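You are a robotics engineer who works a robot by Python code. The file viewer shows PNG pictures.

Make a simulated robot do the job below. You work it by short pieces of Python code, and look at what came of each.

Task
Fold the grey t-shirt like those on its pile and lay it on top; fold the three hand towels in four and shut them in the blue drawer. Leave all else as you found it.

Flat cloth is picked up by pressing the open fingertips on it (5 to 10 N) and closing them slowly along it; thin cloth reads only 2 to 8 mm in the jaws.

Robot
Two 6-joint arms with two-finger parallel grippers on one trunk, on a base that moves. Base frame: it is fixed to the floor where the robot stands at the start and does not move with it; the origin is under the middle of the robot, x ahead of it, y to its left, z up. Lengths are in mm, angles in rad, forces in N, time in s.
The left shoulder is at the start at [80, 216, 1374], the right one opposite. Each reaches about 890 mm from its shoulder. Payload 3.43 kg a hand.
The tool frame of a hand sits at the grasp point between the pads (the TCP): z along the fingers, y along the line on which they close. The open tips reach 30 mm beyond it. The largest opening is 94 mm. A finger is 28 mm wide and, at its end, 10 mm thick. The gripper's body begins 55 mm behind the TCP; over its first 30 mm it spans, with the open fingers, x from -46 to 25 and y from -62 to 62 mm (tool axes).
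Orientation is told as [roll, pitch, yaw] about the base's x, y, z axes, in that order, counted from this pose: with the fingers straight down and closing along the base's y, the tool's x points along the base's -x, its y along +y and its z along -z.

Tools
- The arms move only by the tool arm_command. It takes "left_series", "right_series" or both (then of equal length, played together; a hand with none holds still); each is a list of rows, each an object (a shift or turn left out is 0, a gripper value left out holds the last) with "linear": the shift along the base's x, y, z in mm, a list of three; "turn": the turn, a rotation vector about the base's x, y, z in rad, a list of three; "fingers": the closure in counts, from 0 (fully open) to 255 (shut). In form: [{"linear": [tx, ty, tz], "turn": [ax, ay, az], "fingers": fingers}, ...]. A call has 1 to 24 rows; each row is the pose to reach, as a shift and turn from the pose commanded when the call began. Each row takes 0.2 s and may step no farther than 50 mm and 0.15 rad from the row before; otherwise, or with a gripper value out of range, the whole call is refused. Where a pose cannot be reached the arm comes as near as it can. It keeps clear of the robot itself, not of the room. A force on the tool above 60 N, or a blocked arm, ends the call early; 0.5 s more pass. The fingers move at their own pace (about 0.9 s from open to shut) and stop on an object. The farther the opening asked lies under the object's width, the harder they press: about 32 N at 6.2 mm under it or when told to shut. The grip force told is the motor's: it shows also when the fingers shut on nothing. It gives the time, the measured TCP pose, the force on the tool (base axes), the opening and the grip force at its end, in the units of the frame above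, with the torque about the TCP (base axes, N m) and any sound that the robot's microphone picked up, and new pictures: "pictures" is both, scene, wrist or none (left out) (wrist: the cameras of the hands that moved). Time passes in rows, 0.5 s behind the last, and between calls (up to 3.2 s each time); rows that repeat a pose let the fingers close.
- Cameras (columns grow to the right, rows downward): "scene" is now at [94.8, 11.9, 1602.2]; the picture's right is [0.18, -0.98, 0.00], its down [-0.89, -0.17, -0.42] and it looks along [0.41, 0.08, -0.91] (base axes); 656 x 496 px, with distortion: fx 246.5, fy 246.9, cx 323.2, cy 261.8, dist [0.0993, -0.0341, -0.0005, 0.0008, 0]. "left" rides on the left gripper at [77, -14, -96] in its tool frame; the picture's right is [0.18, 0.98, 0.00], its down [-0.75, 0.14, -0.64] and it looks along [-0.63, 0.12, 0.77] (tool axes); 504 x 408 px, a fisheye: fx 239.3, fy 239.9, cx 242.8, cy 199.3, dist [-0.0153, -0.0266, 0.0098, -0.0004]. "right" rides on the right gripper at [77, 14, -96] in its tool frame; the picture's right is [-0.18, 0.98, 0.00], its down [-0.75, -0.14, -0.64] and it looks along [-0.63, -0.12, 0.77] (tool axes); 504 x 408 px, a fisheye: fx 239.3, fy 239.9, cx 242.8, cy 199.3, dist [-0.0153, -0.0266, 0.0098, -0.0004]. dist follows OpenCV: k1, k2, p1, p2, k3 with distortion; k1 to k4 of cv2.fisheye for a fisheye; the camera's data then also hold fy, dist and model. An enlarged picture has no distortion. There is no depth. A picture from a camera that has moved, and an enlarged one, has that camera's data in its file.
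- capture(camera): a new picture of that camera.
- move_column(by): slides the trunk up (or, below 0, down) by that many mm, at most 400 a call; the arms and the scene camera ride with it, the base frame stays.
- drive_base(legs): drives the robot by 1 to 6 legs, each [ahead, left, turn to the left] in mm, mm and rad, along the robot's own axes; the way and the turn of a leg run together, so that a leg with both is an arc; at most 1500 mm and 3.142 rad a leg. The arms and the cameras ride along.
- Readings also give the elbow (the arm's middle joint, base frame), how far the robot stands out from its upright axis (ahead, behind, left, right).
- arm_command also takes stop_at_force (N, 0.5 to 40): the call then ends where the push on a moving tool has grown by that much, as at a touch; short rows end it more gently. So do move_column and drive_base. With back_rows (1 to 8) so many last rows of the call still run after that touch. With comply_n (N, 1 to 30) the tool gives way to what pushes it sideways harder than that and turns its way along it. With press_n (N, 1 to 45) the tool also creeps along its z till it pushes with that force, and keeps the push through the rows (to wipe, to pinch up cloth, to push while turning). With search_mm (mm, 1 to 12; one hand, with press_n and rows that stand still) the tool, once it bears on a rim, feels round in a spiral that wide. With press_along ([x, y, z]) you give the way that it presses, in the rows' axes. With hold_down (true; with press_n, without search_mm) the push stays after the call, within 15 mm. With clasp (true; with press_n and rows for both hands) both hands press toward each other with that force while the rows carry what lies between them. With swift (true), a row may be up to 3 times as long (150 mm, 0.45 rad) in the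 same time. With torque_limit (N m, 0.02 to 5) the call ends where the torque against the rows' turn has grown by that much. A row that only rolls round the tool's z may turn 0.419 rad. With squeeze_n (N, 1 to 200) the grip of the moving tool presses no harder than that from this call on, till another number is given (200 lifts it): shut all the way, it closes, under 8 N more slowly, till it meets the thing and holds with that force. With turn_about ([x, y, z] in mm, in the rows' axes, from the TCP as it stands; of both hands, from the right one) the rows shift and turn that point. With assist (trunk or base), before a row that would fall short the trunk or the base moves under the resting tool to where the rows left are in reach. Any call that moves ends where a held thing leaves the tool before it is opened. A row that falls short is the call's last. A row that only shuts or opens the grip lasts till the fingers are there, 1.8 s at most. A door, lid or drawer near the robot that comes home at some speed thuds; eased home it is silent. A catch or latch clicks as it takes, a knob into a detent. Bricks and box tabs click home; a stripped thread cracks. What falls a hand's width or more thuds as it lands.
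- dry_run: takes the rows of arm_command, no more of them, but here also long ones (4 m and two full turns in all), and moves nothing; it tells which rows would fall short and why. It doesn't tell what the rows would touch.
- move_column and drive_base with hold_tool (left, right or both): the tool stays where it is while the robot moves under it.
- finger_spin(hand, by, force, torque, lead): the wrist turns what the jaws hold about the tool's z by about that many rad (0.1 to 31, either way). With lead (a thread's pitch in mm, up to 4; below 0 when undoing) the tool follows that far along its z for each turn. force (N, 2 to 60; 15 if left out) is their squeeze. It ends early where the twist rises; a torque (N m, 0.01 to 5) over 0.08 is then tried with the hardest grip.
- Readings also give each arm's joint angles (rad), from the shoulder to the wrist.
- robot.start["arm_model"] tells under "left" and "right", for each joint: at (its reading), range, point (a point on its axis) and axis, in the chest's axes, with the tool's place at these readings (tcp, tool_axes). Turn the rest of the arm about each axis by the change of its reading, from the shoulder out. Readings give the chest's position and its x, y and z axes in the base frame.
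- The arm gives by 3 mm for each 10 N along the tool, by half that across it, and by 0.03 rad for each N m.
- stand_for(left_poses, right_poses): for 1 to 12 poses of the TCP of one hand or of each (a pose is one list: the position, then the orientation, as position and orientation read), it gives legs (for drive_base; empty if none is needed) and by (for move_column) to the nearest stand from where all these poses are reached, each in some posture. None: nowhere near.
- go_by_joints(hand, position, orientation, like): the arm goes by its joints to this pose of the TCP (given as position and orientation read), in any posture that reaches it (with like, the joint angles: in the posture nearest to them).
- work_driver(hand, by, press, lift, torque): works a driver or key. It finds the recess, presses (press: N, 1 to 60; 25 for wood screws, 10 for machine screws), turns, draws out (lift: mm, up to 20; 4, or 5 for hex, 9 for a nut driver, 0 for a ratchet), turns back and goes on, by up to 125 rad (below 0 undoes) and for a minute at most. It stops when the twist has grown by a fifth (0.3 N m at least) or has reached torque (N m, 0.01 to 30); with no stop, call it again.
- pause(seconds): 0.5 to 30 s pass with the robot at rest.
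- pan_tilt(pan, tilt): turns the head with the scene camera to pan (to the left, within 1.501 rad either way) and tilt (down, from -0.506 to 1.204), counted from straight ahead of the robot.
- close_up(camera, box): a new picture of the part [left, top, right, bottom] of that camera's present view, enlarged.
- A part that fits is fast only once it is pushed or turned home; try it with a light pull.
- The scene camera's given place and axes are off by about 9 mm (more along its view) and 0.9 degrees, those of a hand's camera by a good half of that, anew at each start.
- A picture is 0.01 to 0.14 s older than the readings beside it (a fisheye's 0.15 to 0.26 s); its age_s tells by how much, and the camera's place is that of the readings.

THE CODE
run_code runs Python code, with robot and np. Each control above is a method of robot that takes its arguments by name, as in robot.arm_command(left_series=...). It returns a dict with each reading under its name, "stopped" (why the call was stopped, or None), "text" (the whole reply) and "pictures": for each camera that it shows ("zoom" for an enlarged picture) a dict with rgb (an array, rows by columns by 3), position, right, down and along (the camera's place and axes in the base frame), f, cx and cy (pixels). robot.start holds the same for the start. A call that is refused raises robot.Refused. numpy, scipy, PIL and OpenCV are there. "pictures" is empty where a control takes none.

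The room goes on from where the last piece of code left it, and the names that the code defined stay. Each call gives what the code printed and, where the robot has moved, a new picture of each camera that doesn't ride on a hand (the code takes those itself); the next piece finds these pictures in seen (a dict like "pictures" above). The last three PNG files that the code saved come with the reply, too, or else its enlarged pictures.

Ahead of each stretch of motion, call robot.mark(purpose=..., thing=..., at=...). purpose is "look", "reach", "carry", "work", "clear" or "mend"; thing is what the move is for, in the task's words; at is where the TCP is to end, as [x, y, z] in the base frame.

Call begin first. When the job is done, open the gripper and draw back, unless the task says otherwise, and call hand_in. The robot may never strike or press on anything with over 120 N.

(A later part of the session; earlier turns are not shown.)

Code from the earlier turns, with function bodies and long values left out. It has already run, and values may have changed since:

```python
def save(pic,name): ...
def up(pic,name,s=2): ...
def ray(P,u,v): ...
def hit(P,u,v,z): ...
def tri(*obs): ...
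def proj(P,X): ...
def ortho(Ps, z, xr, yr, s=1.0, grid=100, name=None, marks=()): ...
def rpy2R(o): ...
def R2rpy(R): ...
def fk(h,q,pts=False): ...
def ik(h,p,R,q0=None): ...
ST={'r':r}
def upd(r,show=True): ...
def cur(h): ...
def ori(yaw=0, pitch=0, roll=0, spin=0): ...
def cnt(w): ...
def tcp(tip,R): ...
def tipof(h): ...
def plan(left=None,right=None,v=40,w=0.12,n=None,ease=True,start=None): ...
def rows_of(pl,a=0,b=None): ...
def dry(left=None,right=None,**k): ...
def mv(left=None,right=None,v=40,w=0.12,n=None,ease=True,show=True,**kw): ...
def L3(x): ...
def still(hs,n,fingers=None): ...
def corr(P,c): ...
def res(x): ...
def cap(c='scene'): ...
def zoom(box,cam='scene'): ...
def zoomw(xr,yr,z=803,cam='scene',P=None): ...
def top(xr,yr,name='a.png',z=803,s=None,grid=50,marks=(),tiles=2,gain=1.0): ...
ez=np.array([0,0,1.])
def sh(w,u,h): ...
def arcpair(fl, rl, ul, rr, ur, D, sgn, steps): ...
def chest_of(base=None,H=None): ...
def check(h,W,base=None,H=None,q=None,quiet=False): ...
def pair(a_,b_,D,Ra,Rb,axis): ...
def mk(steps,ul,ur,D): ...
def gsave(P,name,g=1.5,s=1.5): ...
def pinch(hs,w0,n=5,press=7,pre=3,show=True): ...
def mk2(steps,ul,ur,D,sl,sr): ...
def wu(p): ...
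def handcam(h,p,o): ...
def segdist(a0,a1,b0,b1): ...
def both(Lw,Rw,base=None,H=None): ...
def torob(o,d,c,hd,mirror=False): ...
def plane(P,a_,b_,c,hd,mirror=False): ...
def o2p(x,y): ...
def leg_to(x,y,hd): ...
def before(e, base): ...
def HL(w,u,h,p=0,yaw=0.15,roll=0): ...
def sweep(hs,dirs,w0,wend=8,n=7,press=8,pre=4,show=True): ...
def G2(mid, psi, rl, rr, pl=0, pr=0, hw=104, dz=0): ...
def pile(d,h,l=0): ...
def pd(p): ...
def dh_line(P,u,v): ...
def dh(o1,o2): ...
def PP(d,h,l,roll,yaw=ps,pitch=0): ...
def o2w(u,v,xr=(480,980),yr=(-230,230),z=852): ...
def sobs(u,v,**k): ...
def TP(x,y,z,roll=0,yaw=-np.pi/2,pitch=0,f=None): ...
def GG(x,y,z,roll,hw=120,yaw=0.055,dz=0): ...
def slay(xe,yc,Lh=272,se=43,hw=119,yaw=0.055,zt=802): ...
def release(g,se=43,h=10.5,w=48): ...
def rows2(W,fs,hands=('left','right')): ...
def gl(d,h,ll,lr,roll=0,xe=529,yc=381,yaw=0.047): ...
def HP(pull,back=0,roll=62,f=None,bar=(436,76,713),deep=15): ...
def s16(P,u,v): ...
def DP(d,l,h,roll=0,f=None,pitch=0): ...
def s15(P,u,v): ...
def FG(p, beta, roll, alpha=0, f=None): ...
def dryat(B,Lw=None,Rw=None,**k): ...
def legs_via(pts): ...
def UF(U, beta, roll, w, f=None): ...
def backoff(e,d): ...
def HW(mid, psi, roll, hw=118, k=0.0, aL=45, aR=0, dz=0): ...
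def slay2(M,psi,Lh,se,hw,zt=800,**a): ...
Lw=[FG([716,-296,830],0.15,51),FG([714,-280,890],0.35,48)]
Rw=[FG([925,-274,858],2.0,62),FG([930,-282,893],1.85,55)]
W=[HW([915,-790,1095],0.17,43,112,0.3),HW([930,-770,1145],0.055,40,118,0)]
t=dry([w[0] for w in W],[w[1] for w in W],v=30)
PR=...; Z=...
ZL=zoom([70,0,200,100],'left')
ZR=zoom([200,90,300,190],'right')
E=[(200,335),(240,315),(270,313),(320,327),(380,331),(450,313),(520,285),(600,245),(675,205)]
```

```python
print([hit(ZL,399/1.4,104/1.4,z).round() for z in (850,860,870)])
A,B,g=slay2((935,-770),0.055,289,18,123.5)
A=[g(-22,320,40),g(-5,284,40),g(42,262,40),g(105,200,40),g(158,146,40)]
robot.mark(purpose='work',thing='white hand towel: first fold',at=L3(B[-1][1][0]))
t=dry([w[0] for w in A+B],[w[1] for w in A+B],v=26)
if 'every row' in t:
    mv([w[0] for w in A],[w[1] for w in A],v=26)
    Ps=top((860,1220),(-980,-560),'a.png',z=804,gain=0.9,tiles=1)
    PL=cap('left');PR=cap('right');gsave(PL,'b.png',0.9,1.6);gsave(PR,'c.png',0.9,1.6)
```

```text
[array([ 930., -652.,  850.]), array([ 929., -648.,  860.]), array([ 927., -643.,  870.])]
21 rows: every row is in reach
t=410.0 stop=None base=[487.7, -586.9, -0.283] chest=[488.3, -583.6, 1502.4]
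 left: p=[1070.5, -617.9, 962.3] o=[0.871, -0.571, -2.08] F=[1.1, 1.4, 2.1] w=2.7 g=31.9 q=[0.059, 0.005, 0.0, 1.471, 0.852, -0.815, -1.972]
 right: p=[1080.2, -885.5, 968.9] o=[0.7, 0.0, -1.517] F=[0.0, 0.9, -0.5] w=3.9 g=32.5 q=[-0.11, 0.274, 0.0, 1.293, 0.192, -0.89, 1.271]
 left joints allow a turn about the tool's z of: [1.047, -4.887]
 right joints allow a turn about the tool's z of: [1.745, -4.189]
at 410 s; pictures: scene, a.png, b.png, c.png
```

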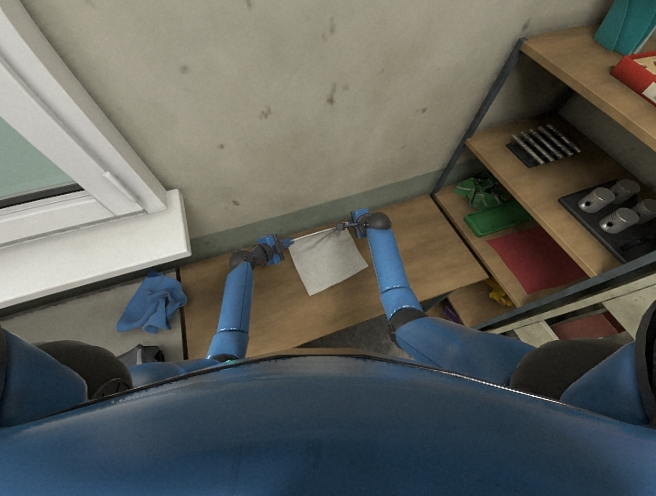

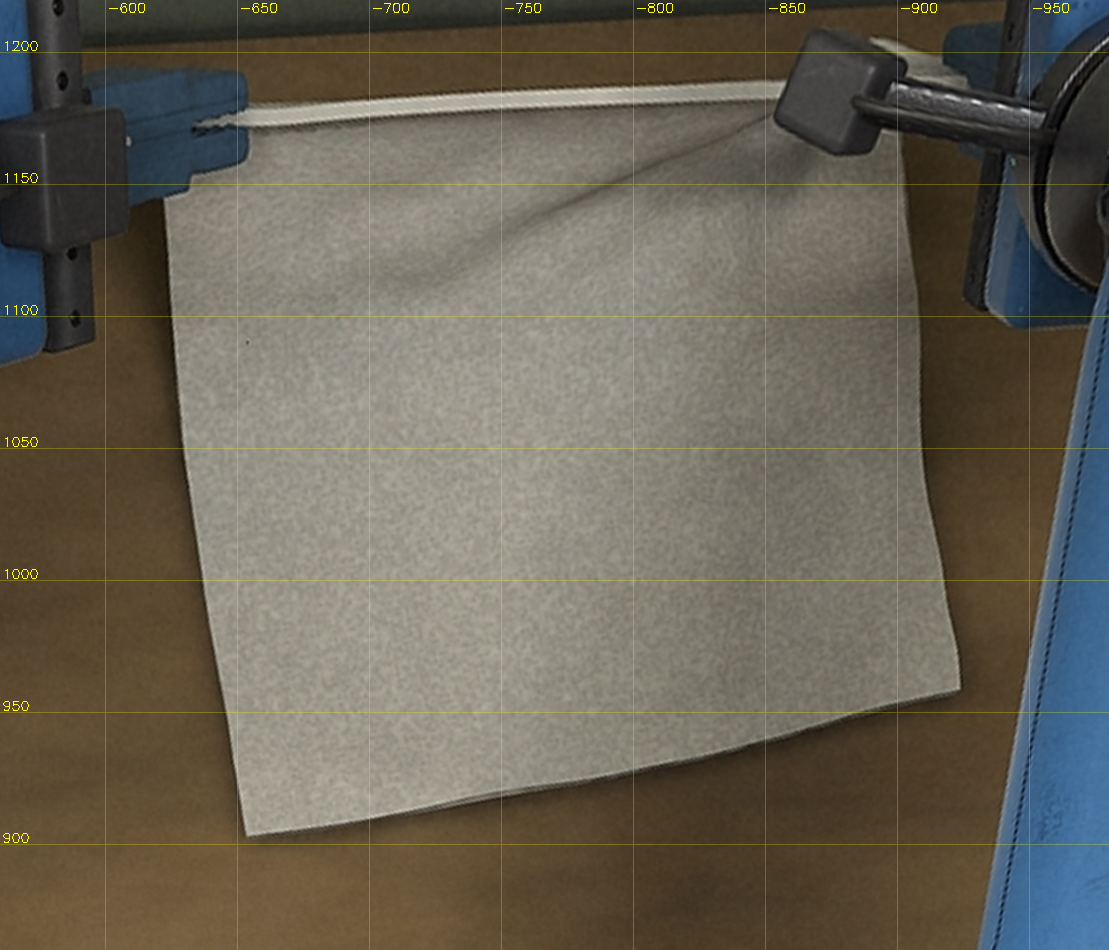

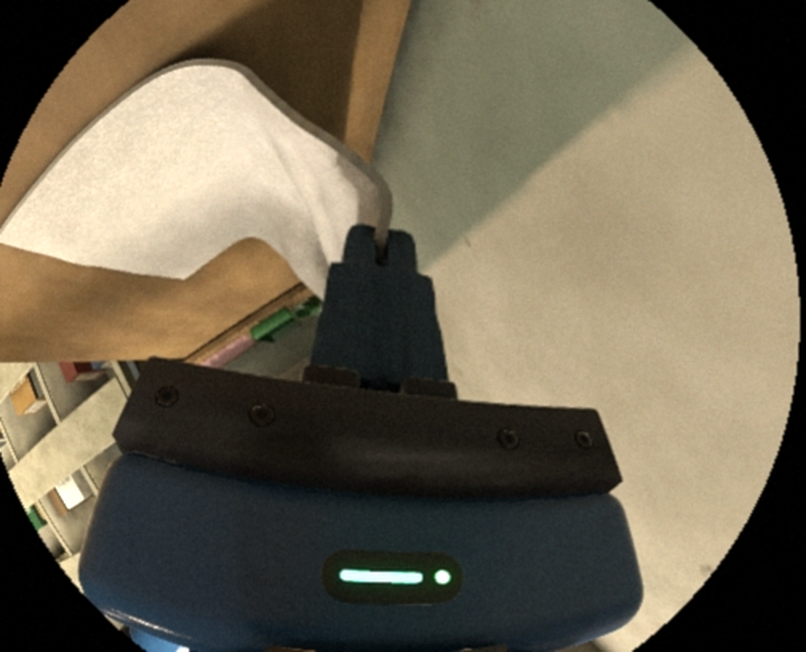

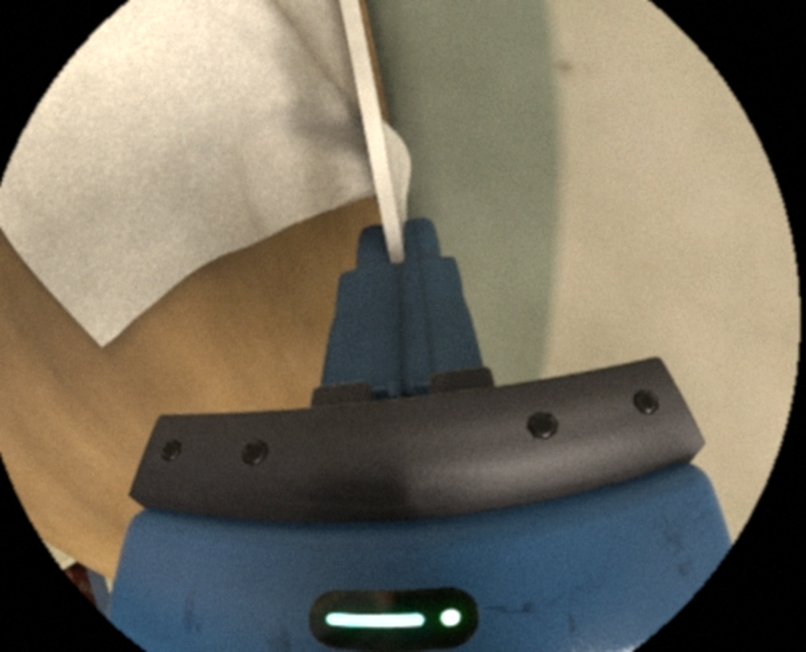

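```python
A,B,g=slay2((930.5,-788.5),0.2,289,17,122)
B=[g(138,128,40,.2),g(82,88,42,.5),g(34,42,45,.9),g(18,19,46,1)]
t=dry([w[0] for w in B],[w[1] for w in B],v=22)
if 'every row' in t:
    mv([w[0] for w in B],[w[1] for w in B],v=22)
    Ps=top((860,1220),(-980,-560),'a.png',z=808,gain=0.9,tiles=1,marks=[(903,-653),(958,-924)])
    PL=cap('left');PR=cap('right');gsave(zoom([120,60,380,260],'left'),'b.png',0.9,1.6);gsave(zoom([120,60,380,260],'right'),'c.png',0.9,1.6)
```

```text
12 rows: every row is in reach
t=413.0 stop=None base=[487.7, -586.9, -0.283] chest=[488.4, -583.4, 1502.4]
 left: p=[906.2, -653.1, 840.4] o=[0.803, -0.009, -2.159] F=[1.7, 2.8, 1.3] w=2.7 g=31.8 q=[-0.536, -0.225, 0.0, 1.395, -0.415, -0.41, -1.016]
 right: p=[951.6, -908.6, 840.1] o=[0.798, -0.002, -1.372] F=[1.1, -0.3, 1.4] w=3.9 g=32.1 q=[0.101, 0.037, 0.0, 1.131, 0.77, -0.606, 0.461]
 left joints allow a turn about the tool's z of: [1.92, -4.014]
 right joints allow a turn about the tool's z of: [2.443, -3.316]
at 413 s; pictures: scene, a.png, b.png, c.png
```

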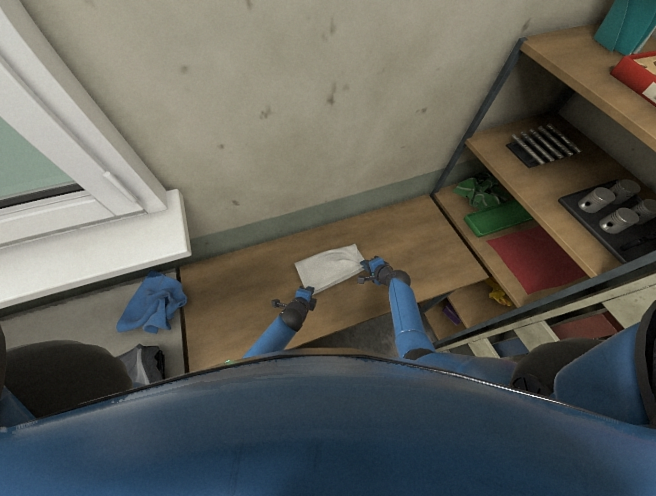

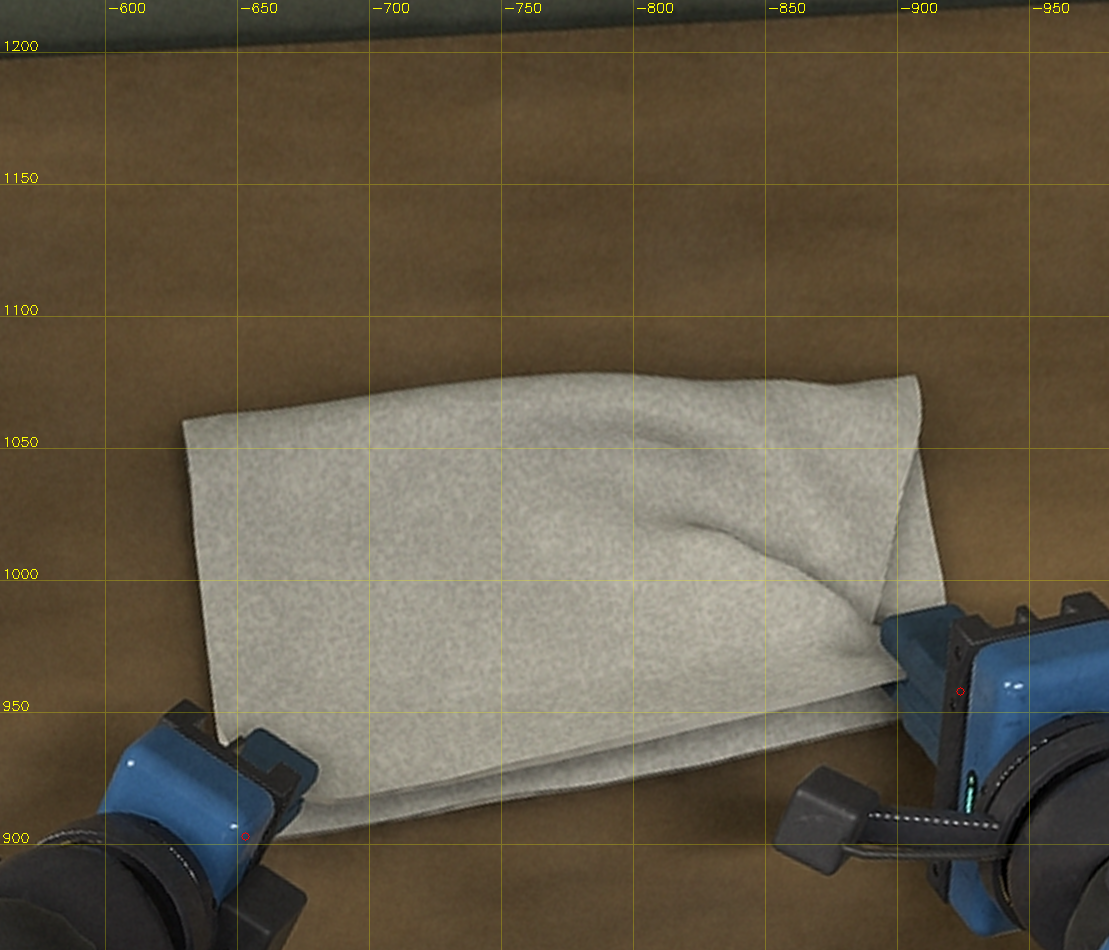

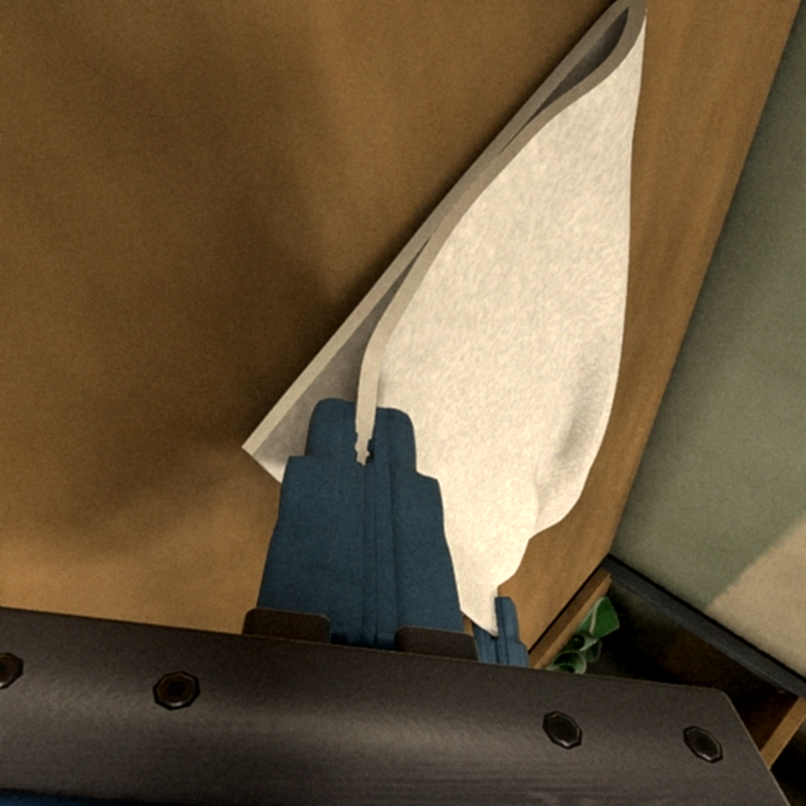

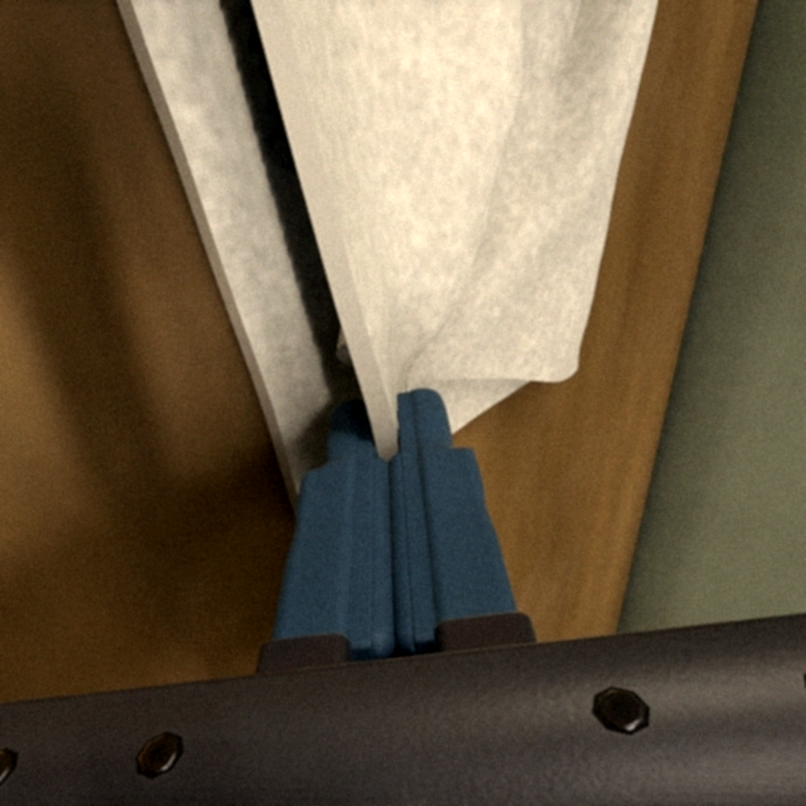

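```python
Ps=top((840,1150),(-1000,-560),'a.png',z=808)
Pr=cap('right');gsave(Pr,'b.png',1.0,2)
Pl=cap('left');gsave(Pl,'c.png',1.0,2)
```

```text
at 413 s; pictures: a.png, b.png, c.png
```

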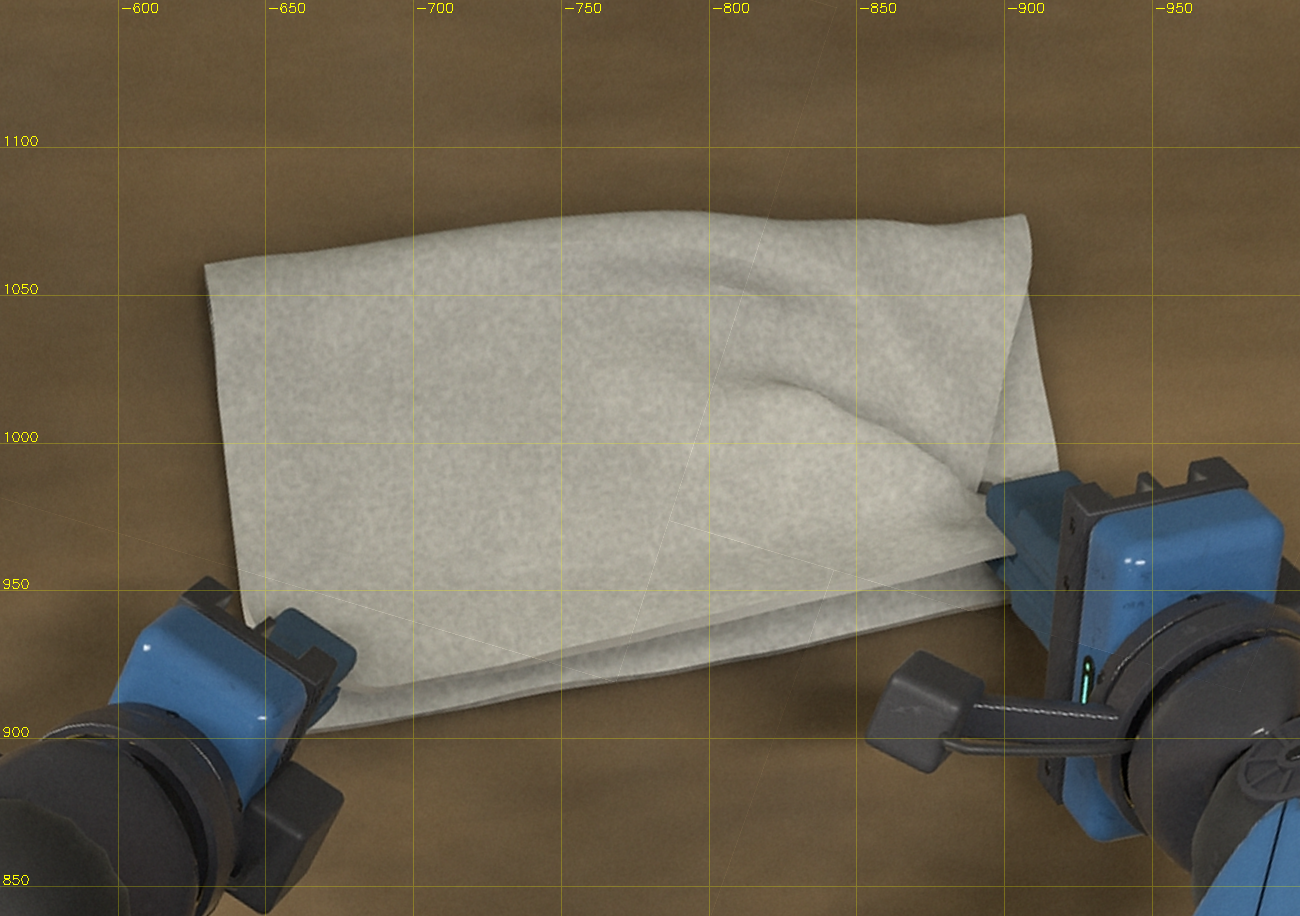

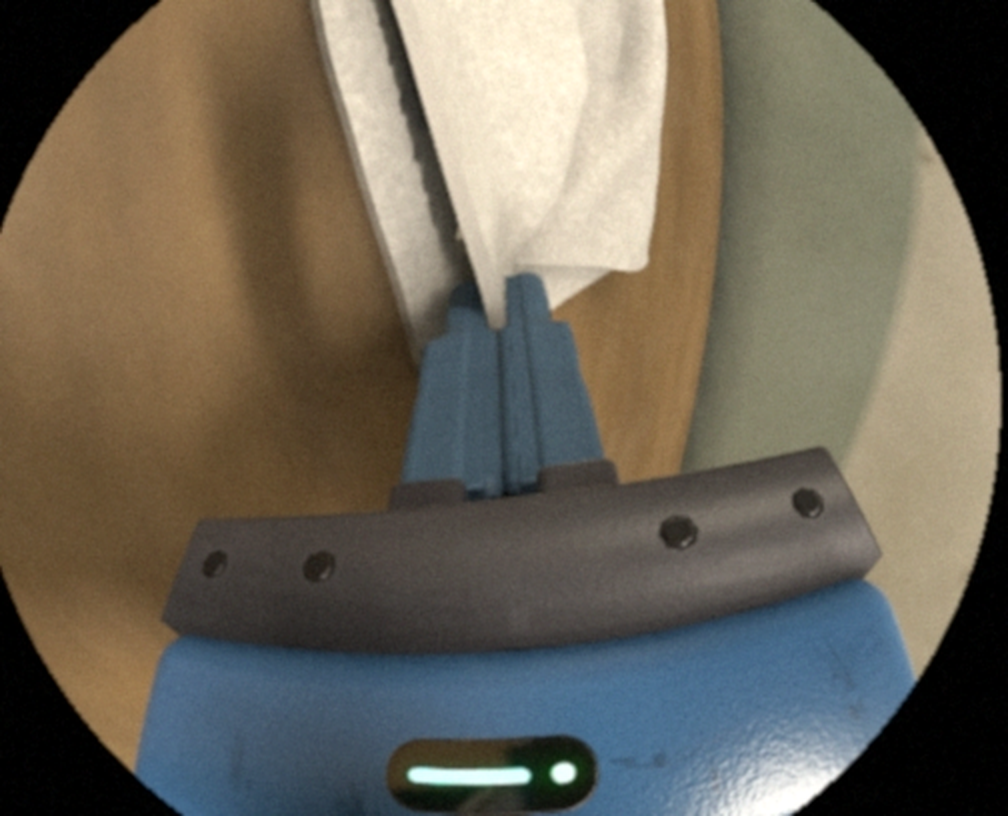

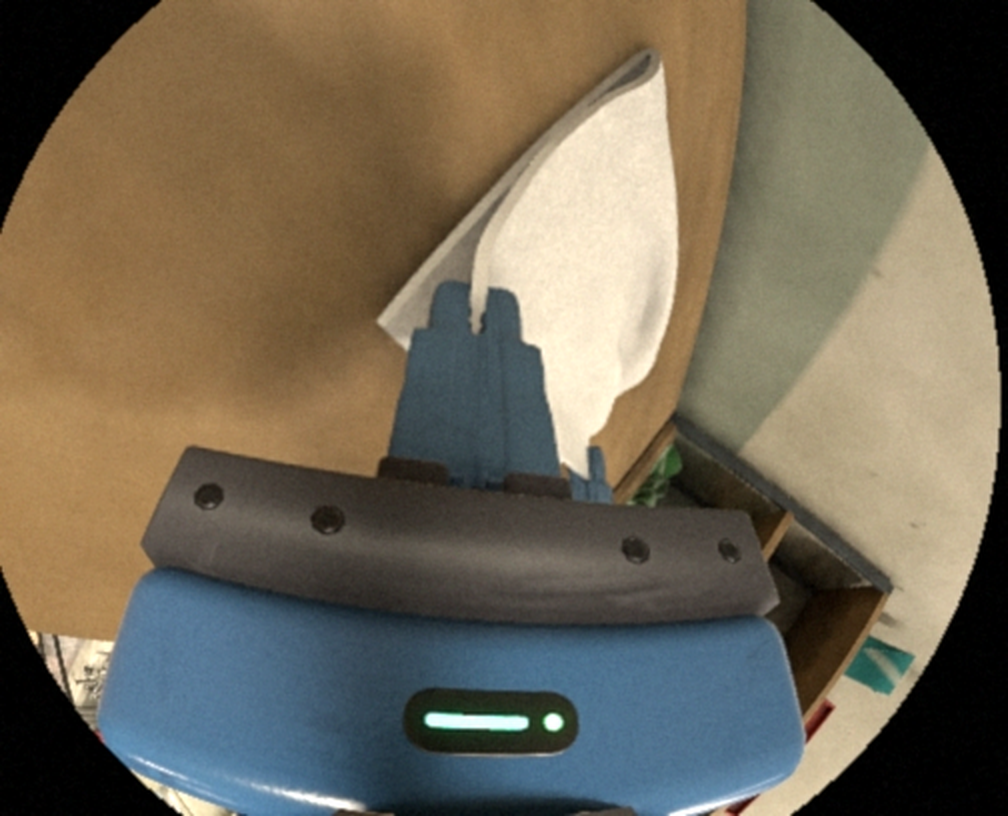

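```python
Z1=zoom([190,70,340,190],'right');gsave(Z1,'a.png',0.8,2)
Z2=zoom([250,150,350,260],'left');gsave(Z2,'b.png',0.8,2)
Z3=zoomw((930,1090),(-940,-790),815);gsave(Z3,'c.png',0.8,1.6)
```

```text
at 413 s; pictures: a.png, b.png, c.png
```

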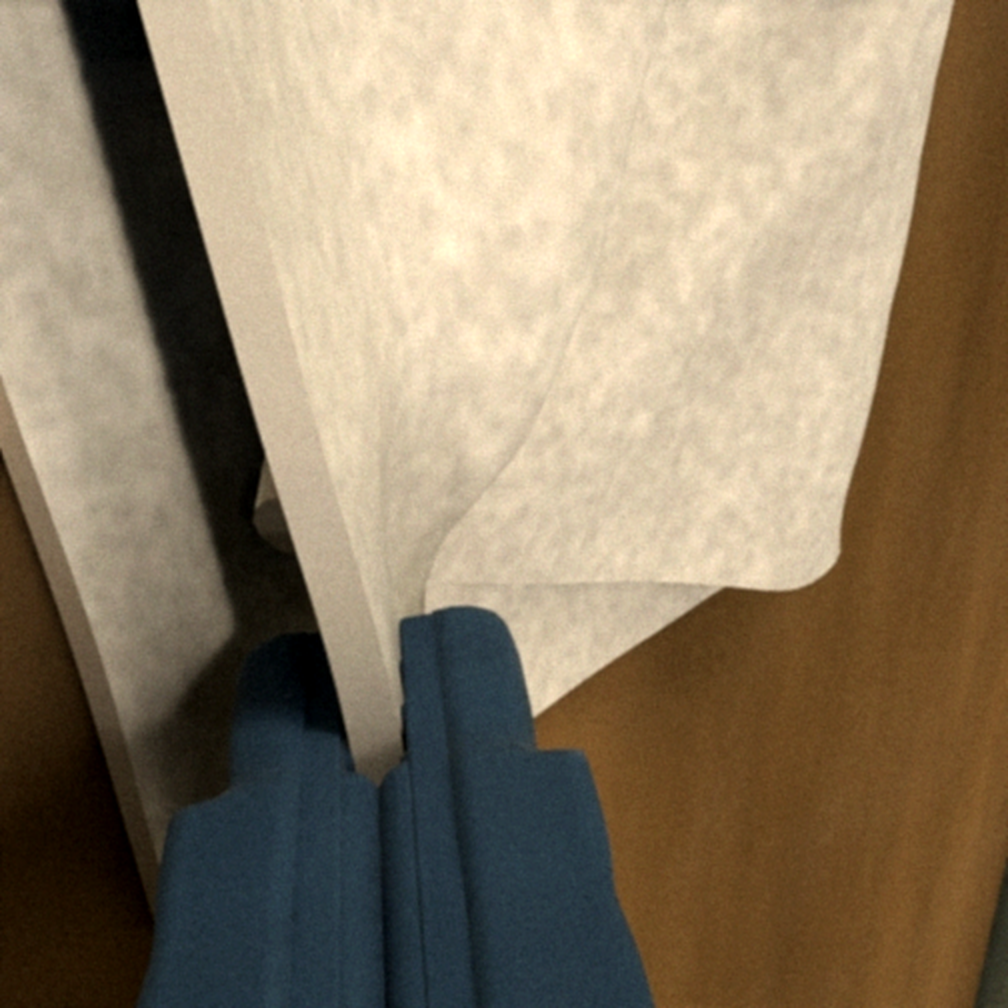

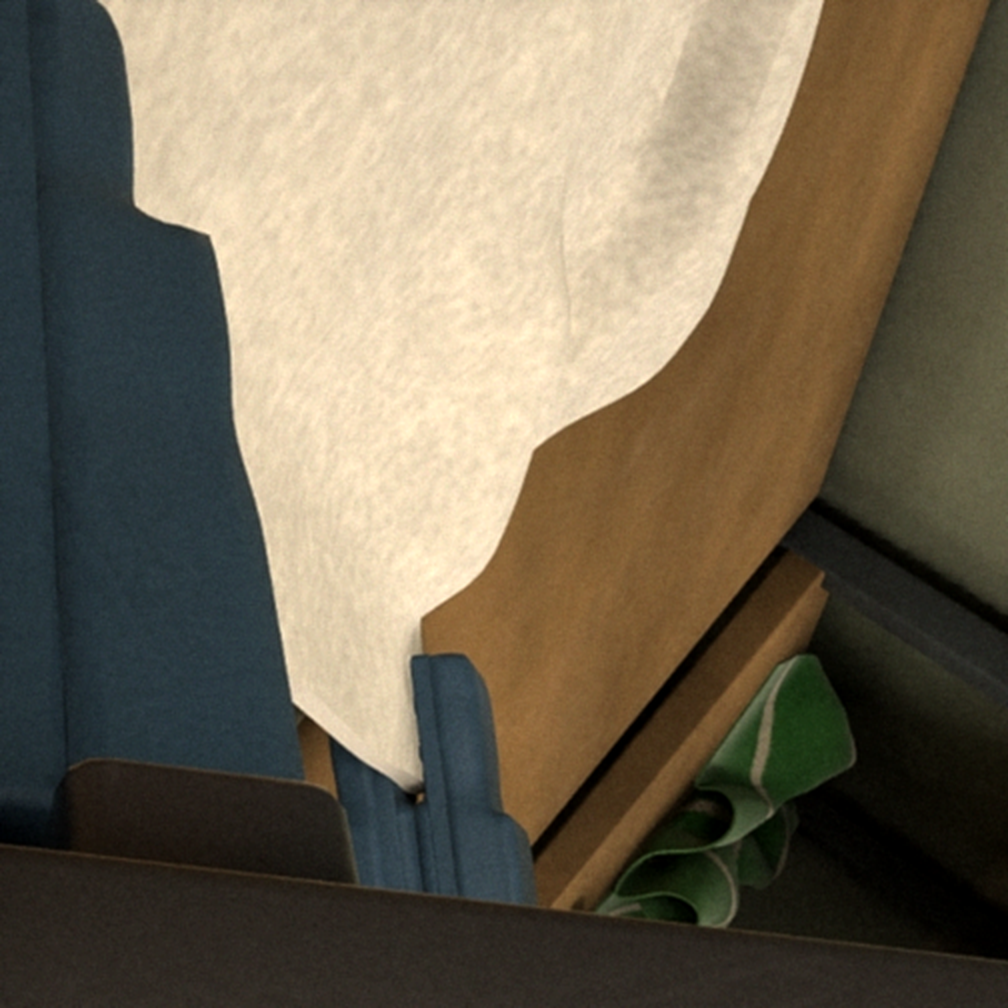

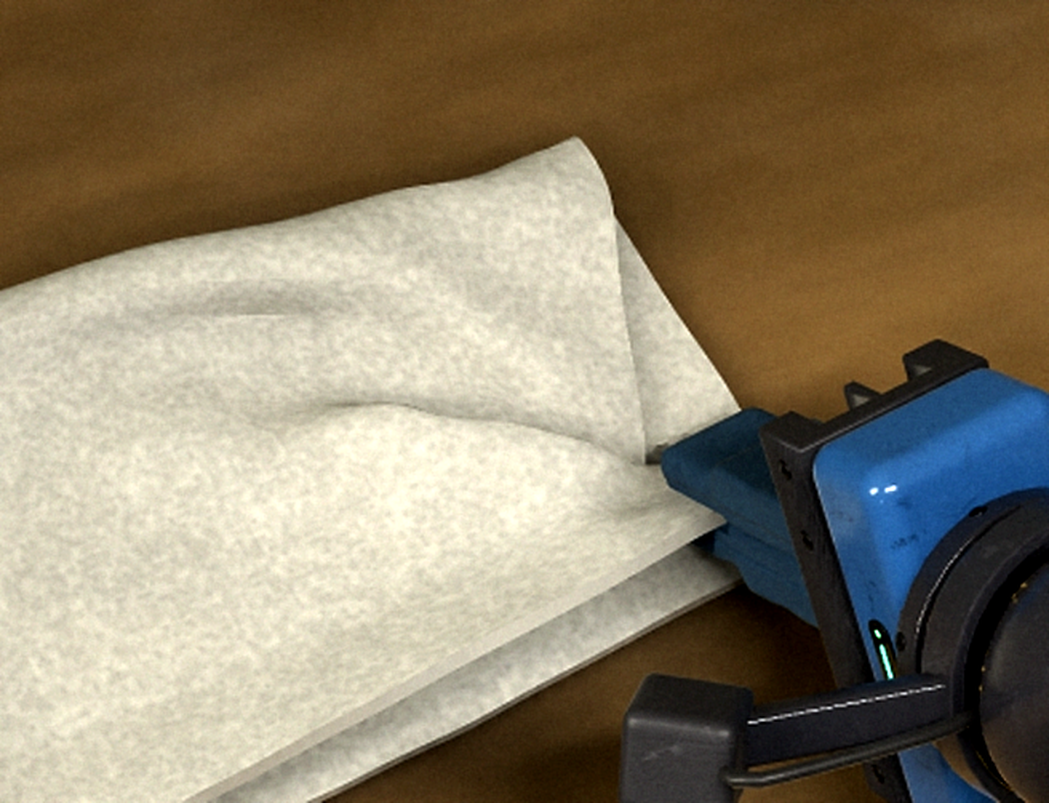

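```python
A,B,g=slay2((930.5,-788.5),0.2,289,17,122)
W=[g(45,60,44,.7),g(90,105,42,.4),g(130,140,40,.1)]
print(dry([w[0] for w in W],[w[1] for w in W]))
robot.mark(purpose='mend',thing='white hand towel',at=L3(W[-1][1][0]))
r=mv([w[0] for w in W],[w[1] for w in W],v=25)
P=cap();gsave(zoomw((880,1150),(-980,-600),850),'a.png',1.0,1.6)
gsave(cap('right'),'b.png',1.0,2);gsave(cap('left'),'c.png',1.0,2)
```

```text
7 rows: every row is in reach
every row is in reach
t=416.3 stop=None base=[487.7, -586.9, -0.283] chest=[488.7, -583.7, 1502.4]
 left: p=[1017.3, -625.7, 956.9] o=[0.831, -0.511, -1.953] F=[1.4, 2.8, 2.4] w=2.7 g=31.9 q=[-0.084, -0.152, 0.0, 1.646, 0.569, -0.681, -1.648]
 right: p=[1062.2, -886.3, 962.2] o=[0.7, 0.002, -1.363] F=[0.5, 0.3, 0.2] w=3.9 g=31.9 q=[-0.056, 0.243, 0.0, 1.316, 0.347, -0.939, 1.018]
 left joints allow a turn about the tool's z of: [1.222, -4.538]
 right joints allow a turn about the tool's z of: [1.92, -4.014]
at 416 s; pictures: scene, a.png, b.png, c.png
```

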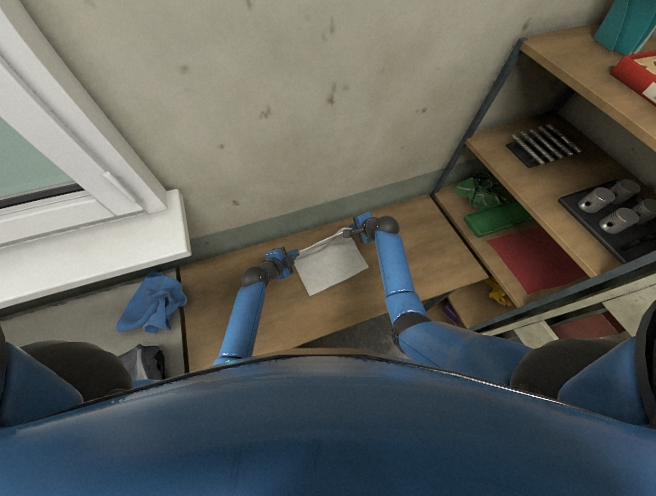

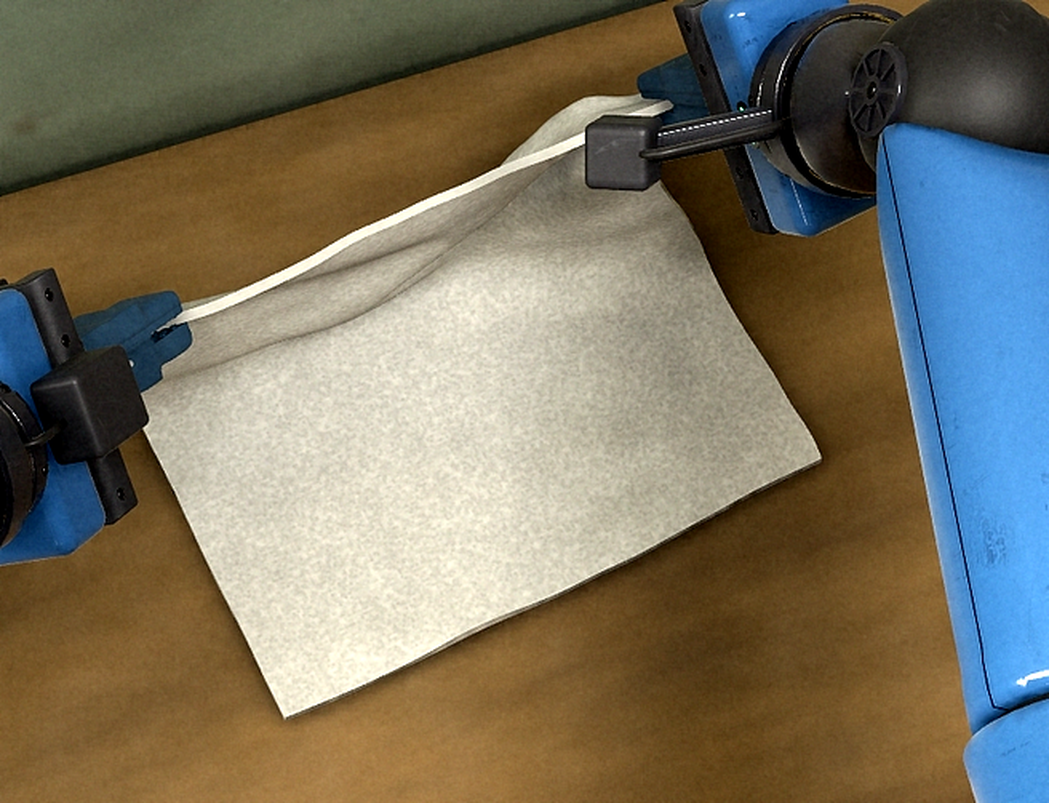

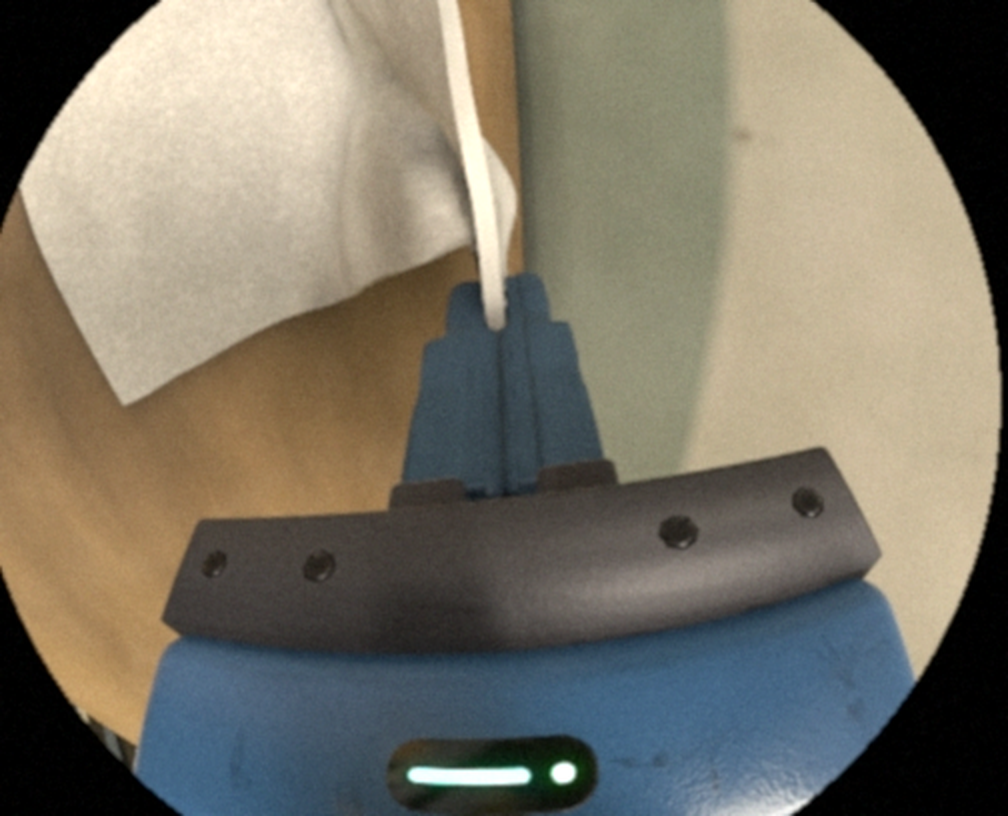

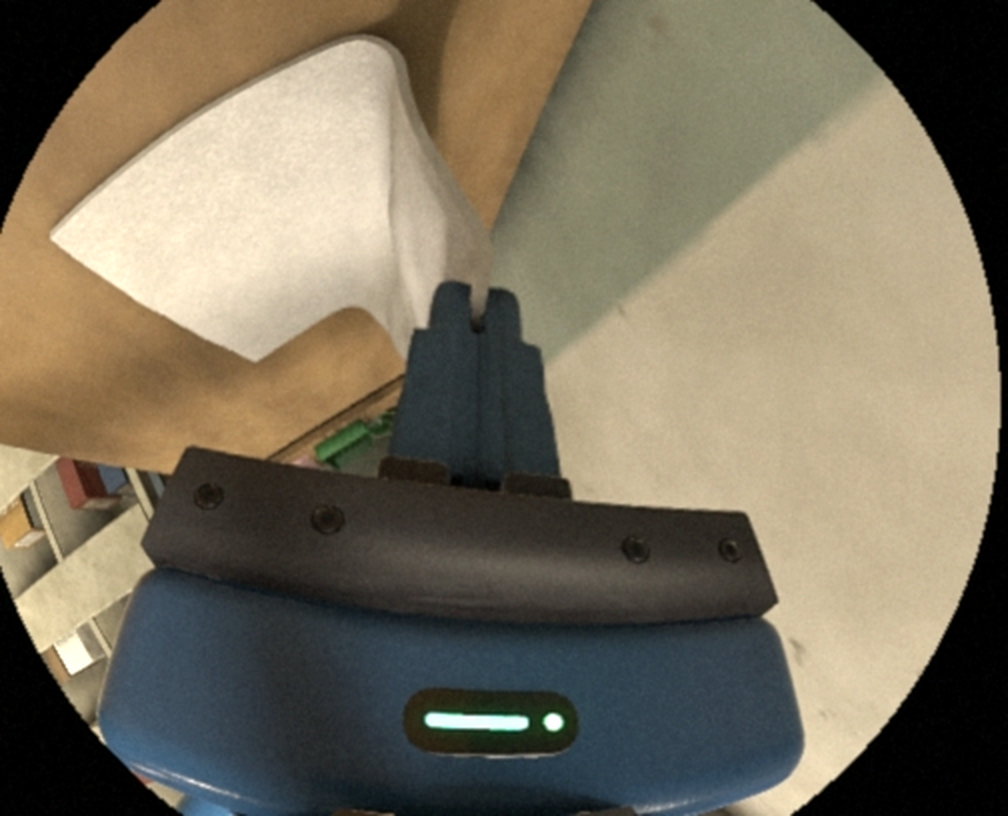

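```python
Z1=zoom([180,50,300,170],'right');gsave(Z1,'a.png',0.9,2)
Z2=zoom([160,110,260,210],'left');gsave(Z2,'b.png',0.9,2)
Z3=zoom([325,215,375,255]);gsave(Z3,'c.png',0.9,1.6)
print(tipof('right'),tipof('left'))
```

```text
[1081.101 -882.268  939.255] [1034.17  -643.141  939.259]
at 416 s; pictures: a.png, b.png, c.png
```

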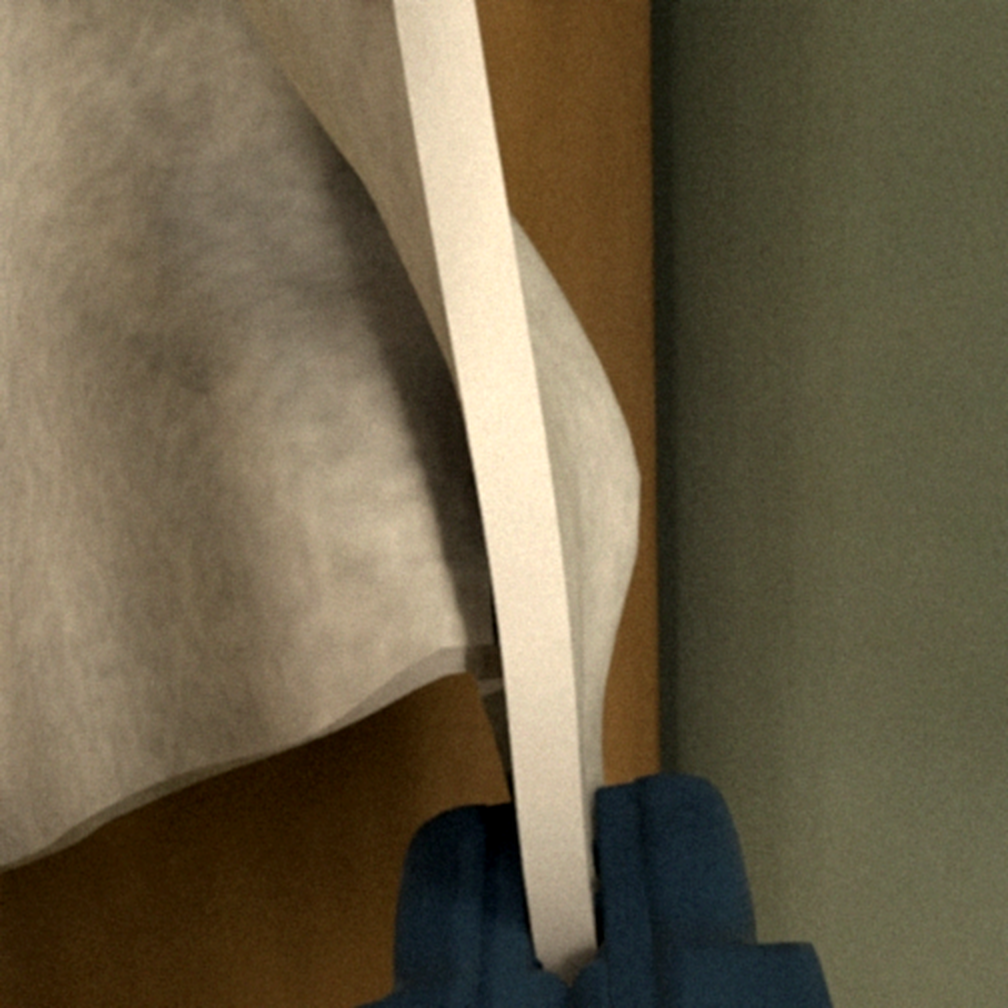

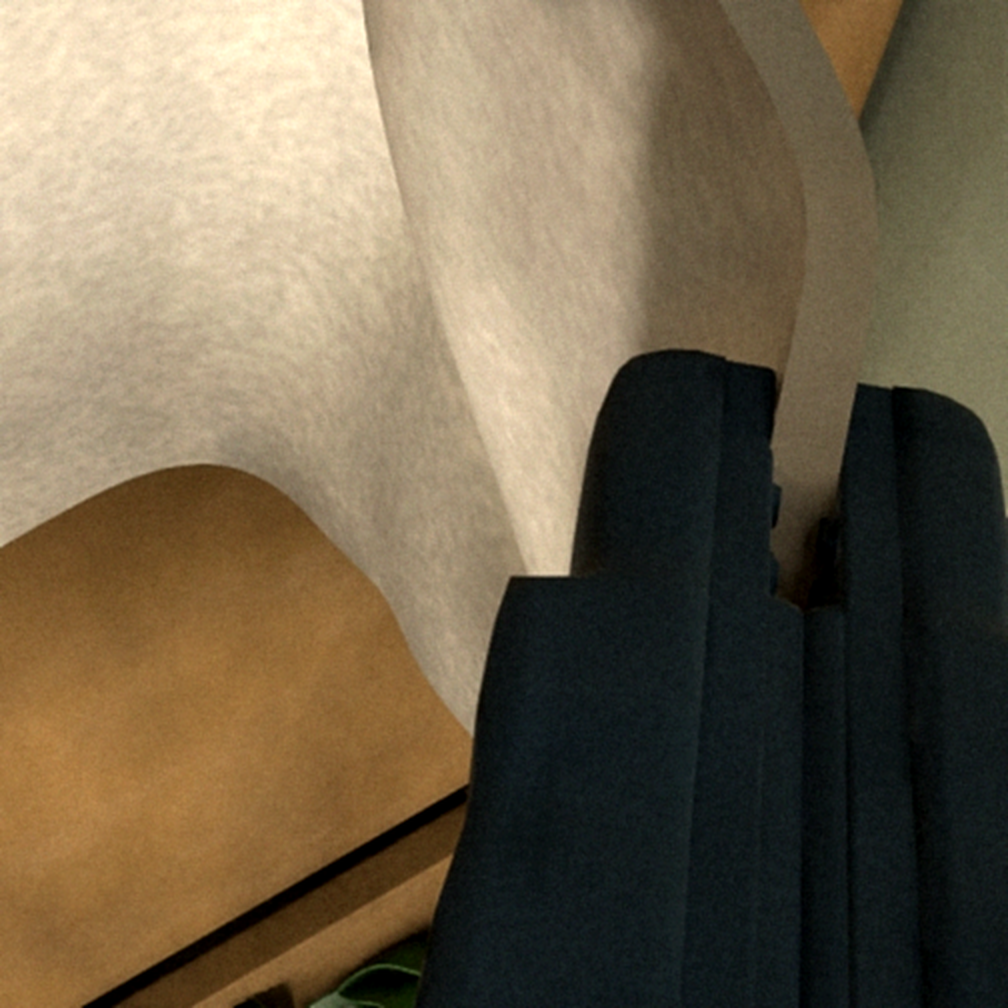

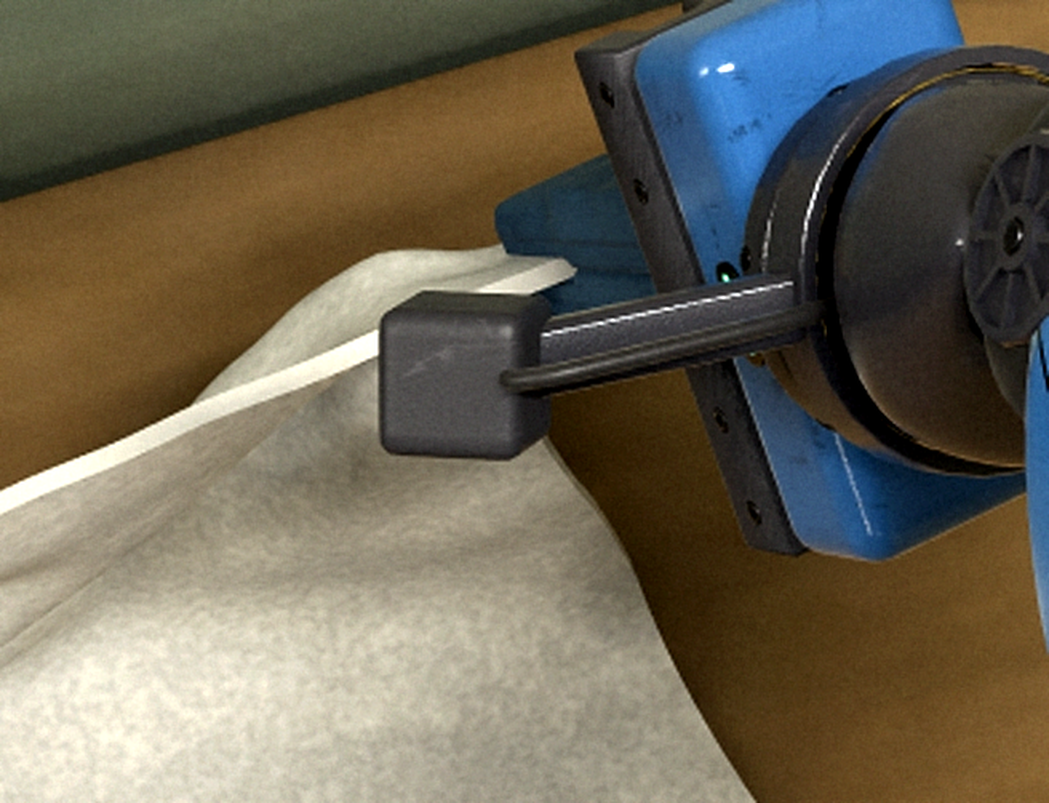

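```python
psi=0.2;e_=np.array([np.cos(psi),np.sin(psi),0]);n_=np.array([-np.sin(psi),np.cos(psi),0]);M_=np.array([930.5,-788.5,800.])
WP=lambda d,l,h: M_+d*e_+l*n_+h*ez
gr=lambda d,h,roll,inw=0,f=None: FG(WP(d,-122+inw,h),psi,roll,0,f)
Lw=[g(158,135,40,0)[0],g(138,127,40,.2)[0],g(79,85,42,.5)[0],g(29,38,45,.9)[0],g(15,18,46,1)[0]]
Rw=[gr(168,80,40,8),gr(155,72,40,8),gr(125,55,42,8),gr(98,34,45,11),gr(88,22,46,12)]
print([round(float(np.linalg.norm((a[0]+30*a[1][:,2])-(b[0]+30*b[1][:,2])))) for a,b in zip(Lw,Rw)])
t=dry(Lw,Rw)
if 'every row' in t:
    robot.mark(purpose='mend',thing='white hand towel',at=L3(Rw[-1][0]))
    r=mv(Lw,Rw,v=22)
    Ps=top((840,1150),(-1000,-560),'a.png',z=808)
    gsave(cap('right'),'b.png',1.0,2);gsave(cap('left'),'c.png',1.0,2)
```

```text
[243, 243, 242, 243, 243]
9 rows: every row is in reach
t=419.7 stop=None base=[487.7, -586.9, -0.283] chest=[488.7, -583.6, 1502.4]
 left: p=[902.5, -653.8, 839.1] o=[0.803, -0.01, -2.15] F=[1.0, 2.1, 1.0] w=2.7 g=31.7 q=[-0.557, -0.229, 0.0, 1.393, -0.464, -0.417, -0.948]
 right: p=[1016.7, -883.5, 842.3] o=[0.798, 0.0, -1.375] F=[0.4, -0.2, 0.8] w=3.9 g=32.5 q=[-0.024, 0.206, 0.0, 0.92, 0.73, -0.496, 0.572]
 left joints allow a turn about the tool's z of: [2.094, -3.84]
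 right joints allow a turn about the tool's z of: [2.443, -3.491]
at 420 s; pictures: scene, a.png, b.png, c.png
```

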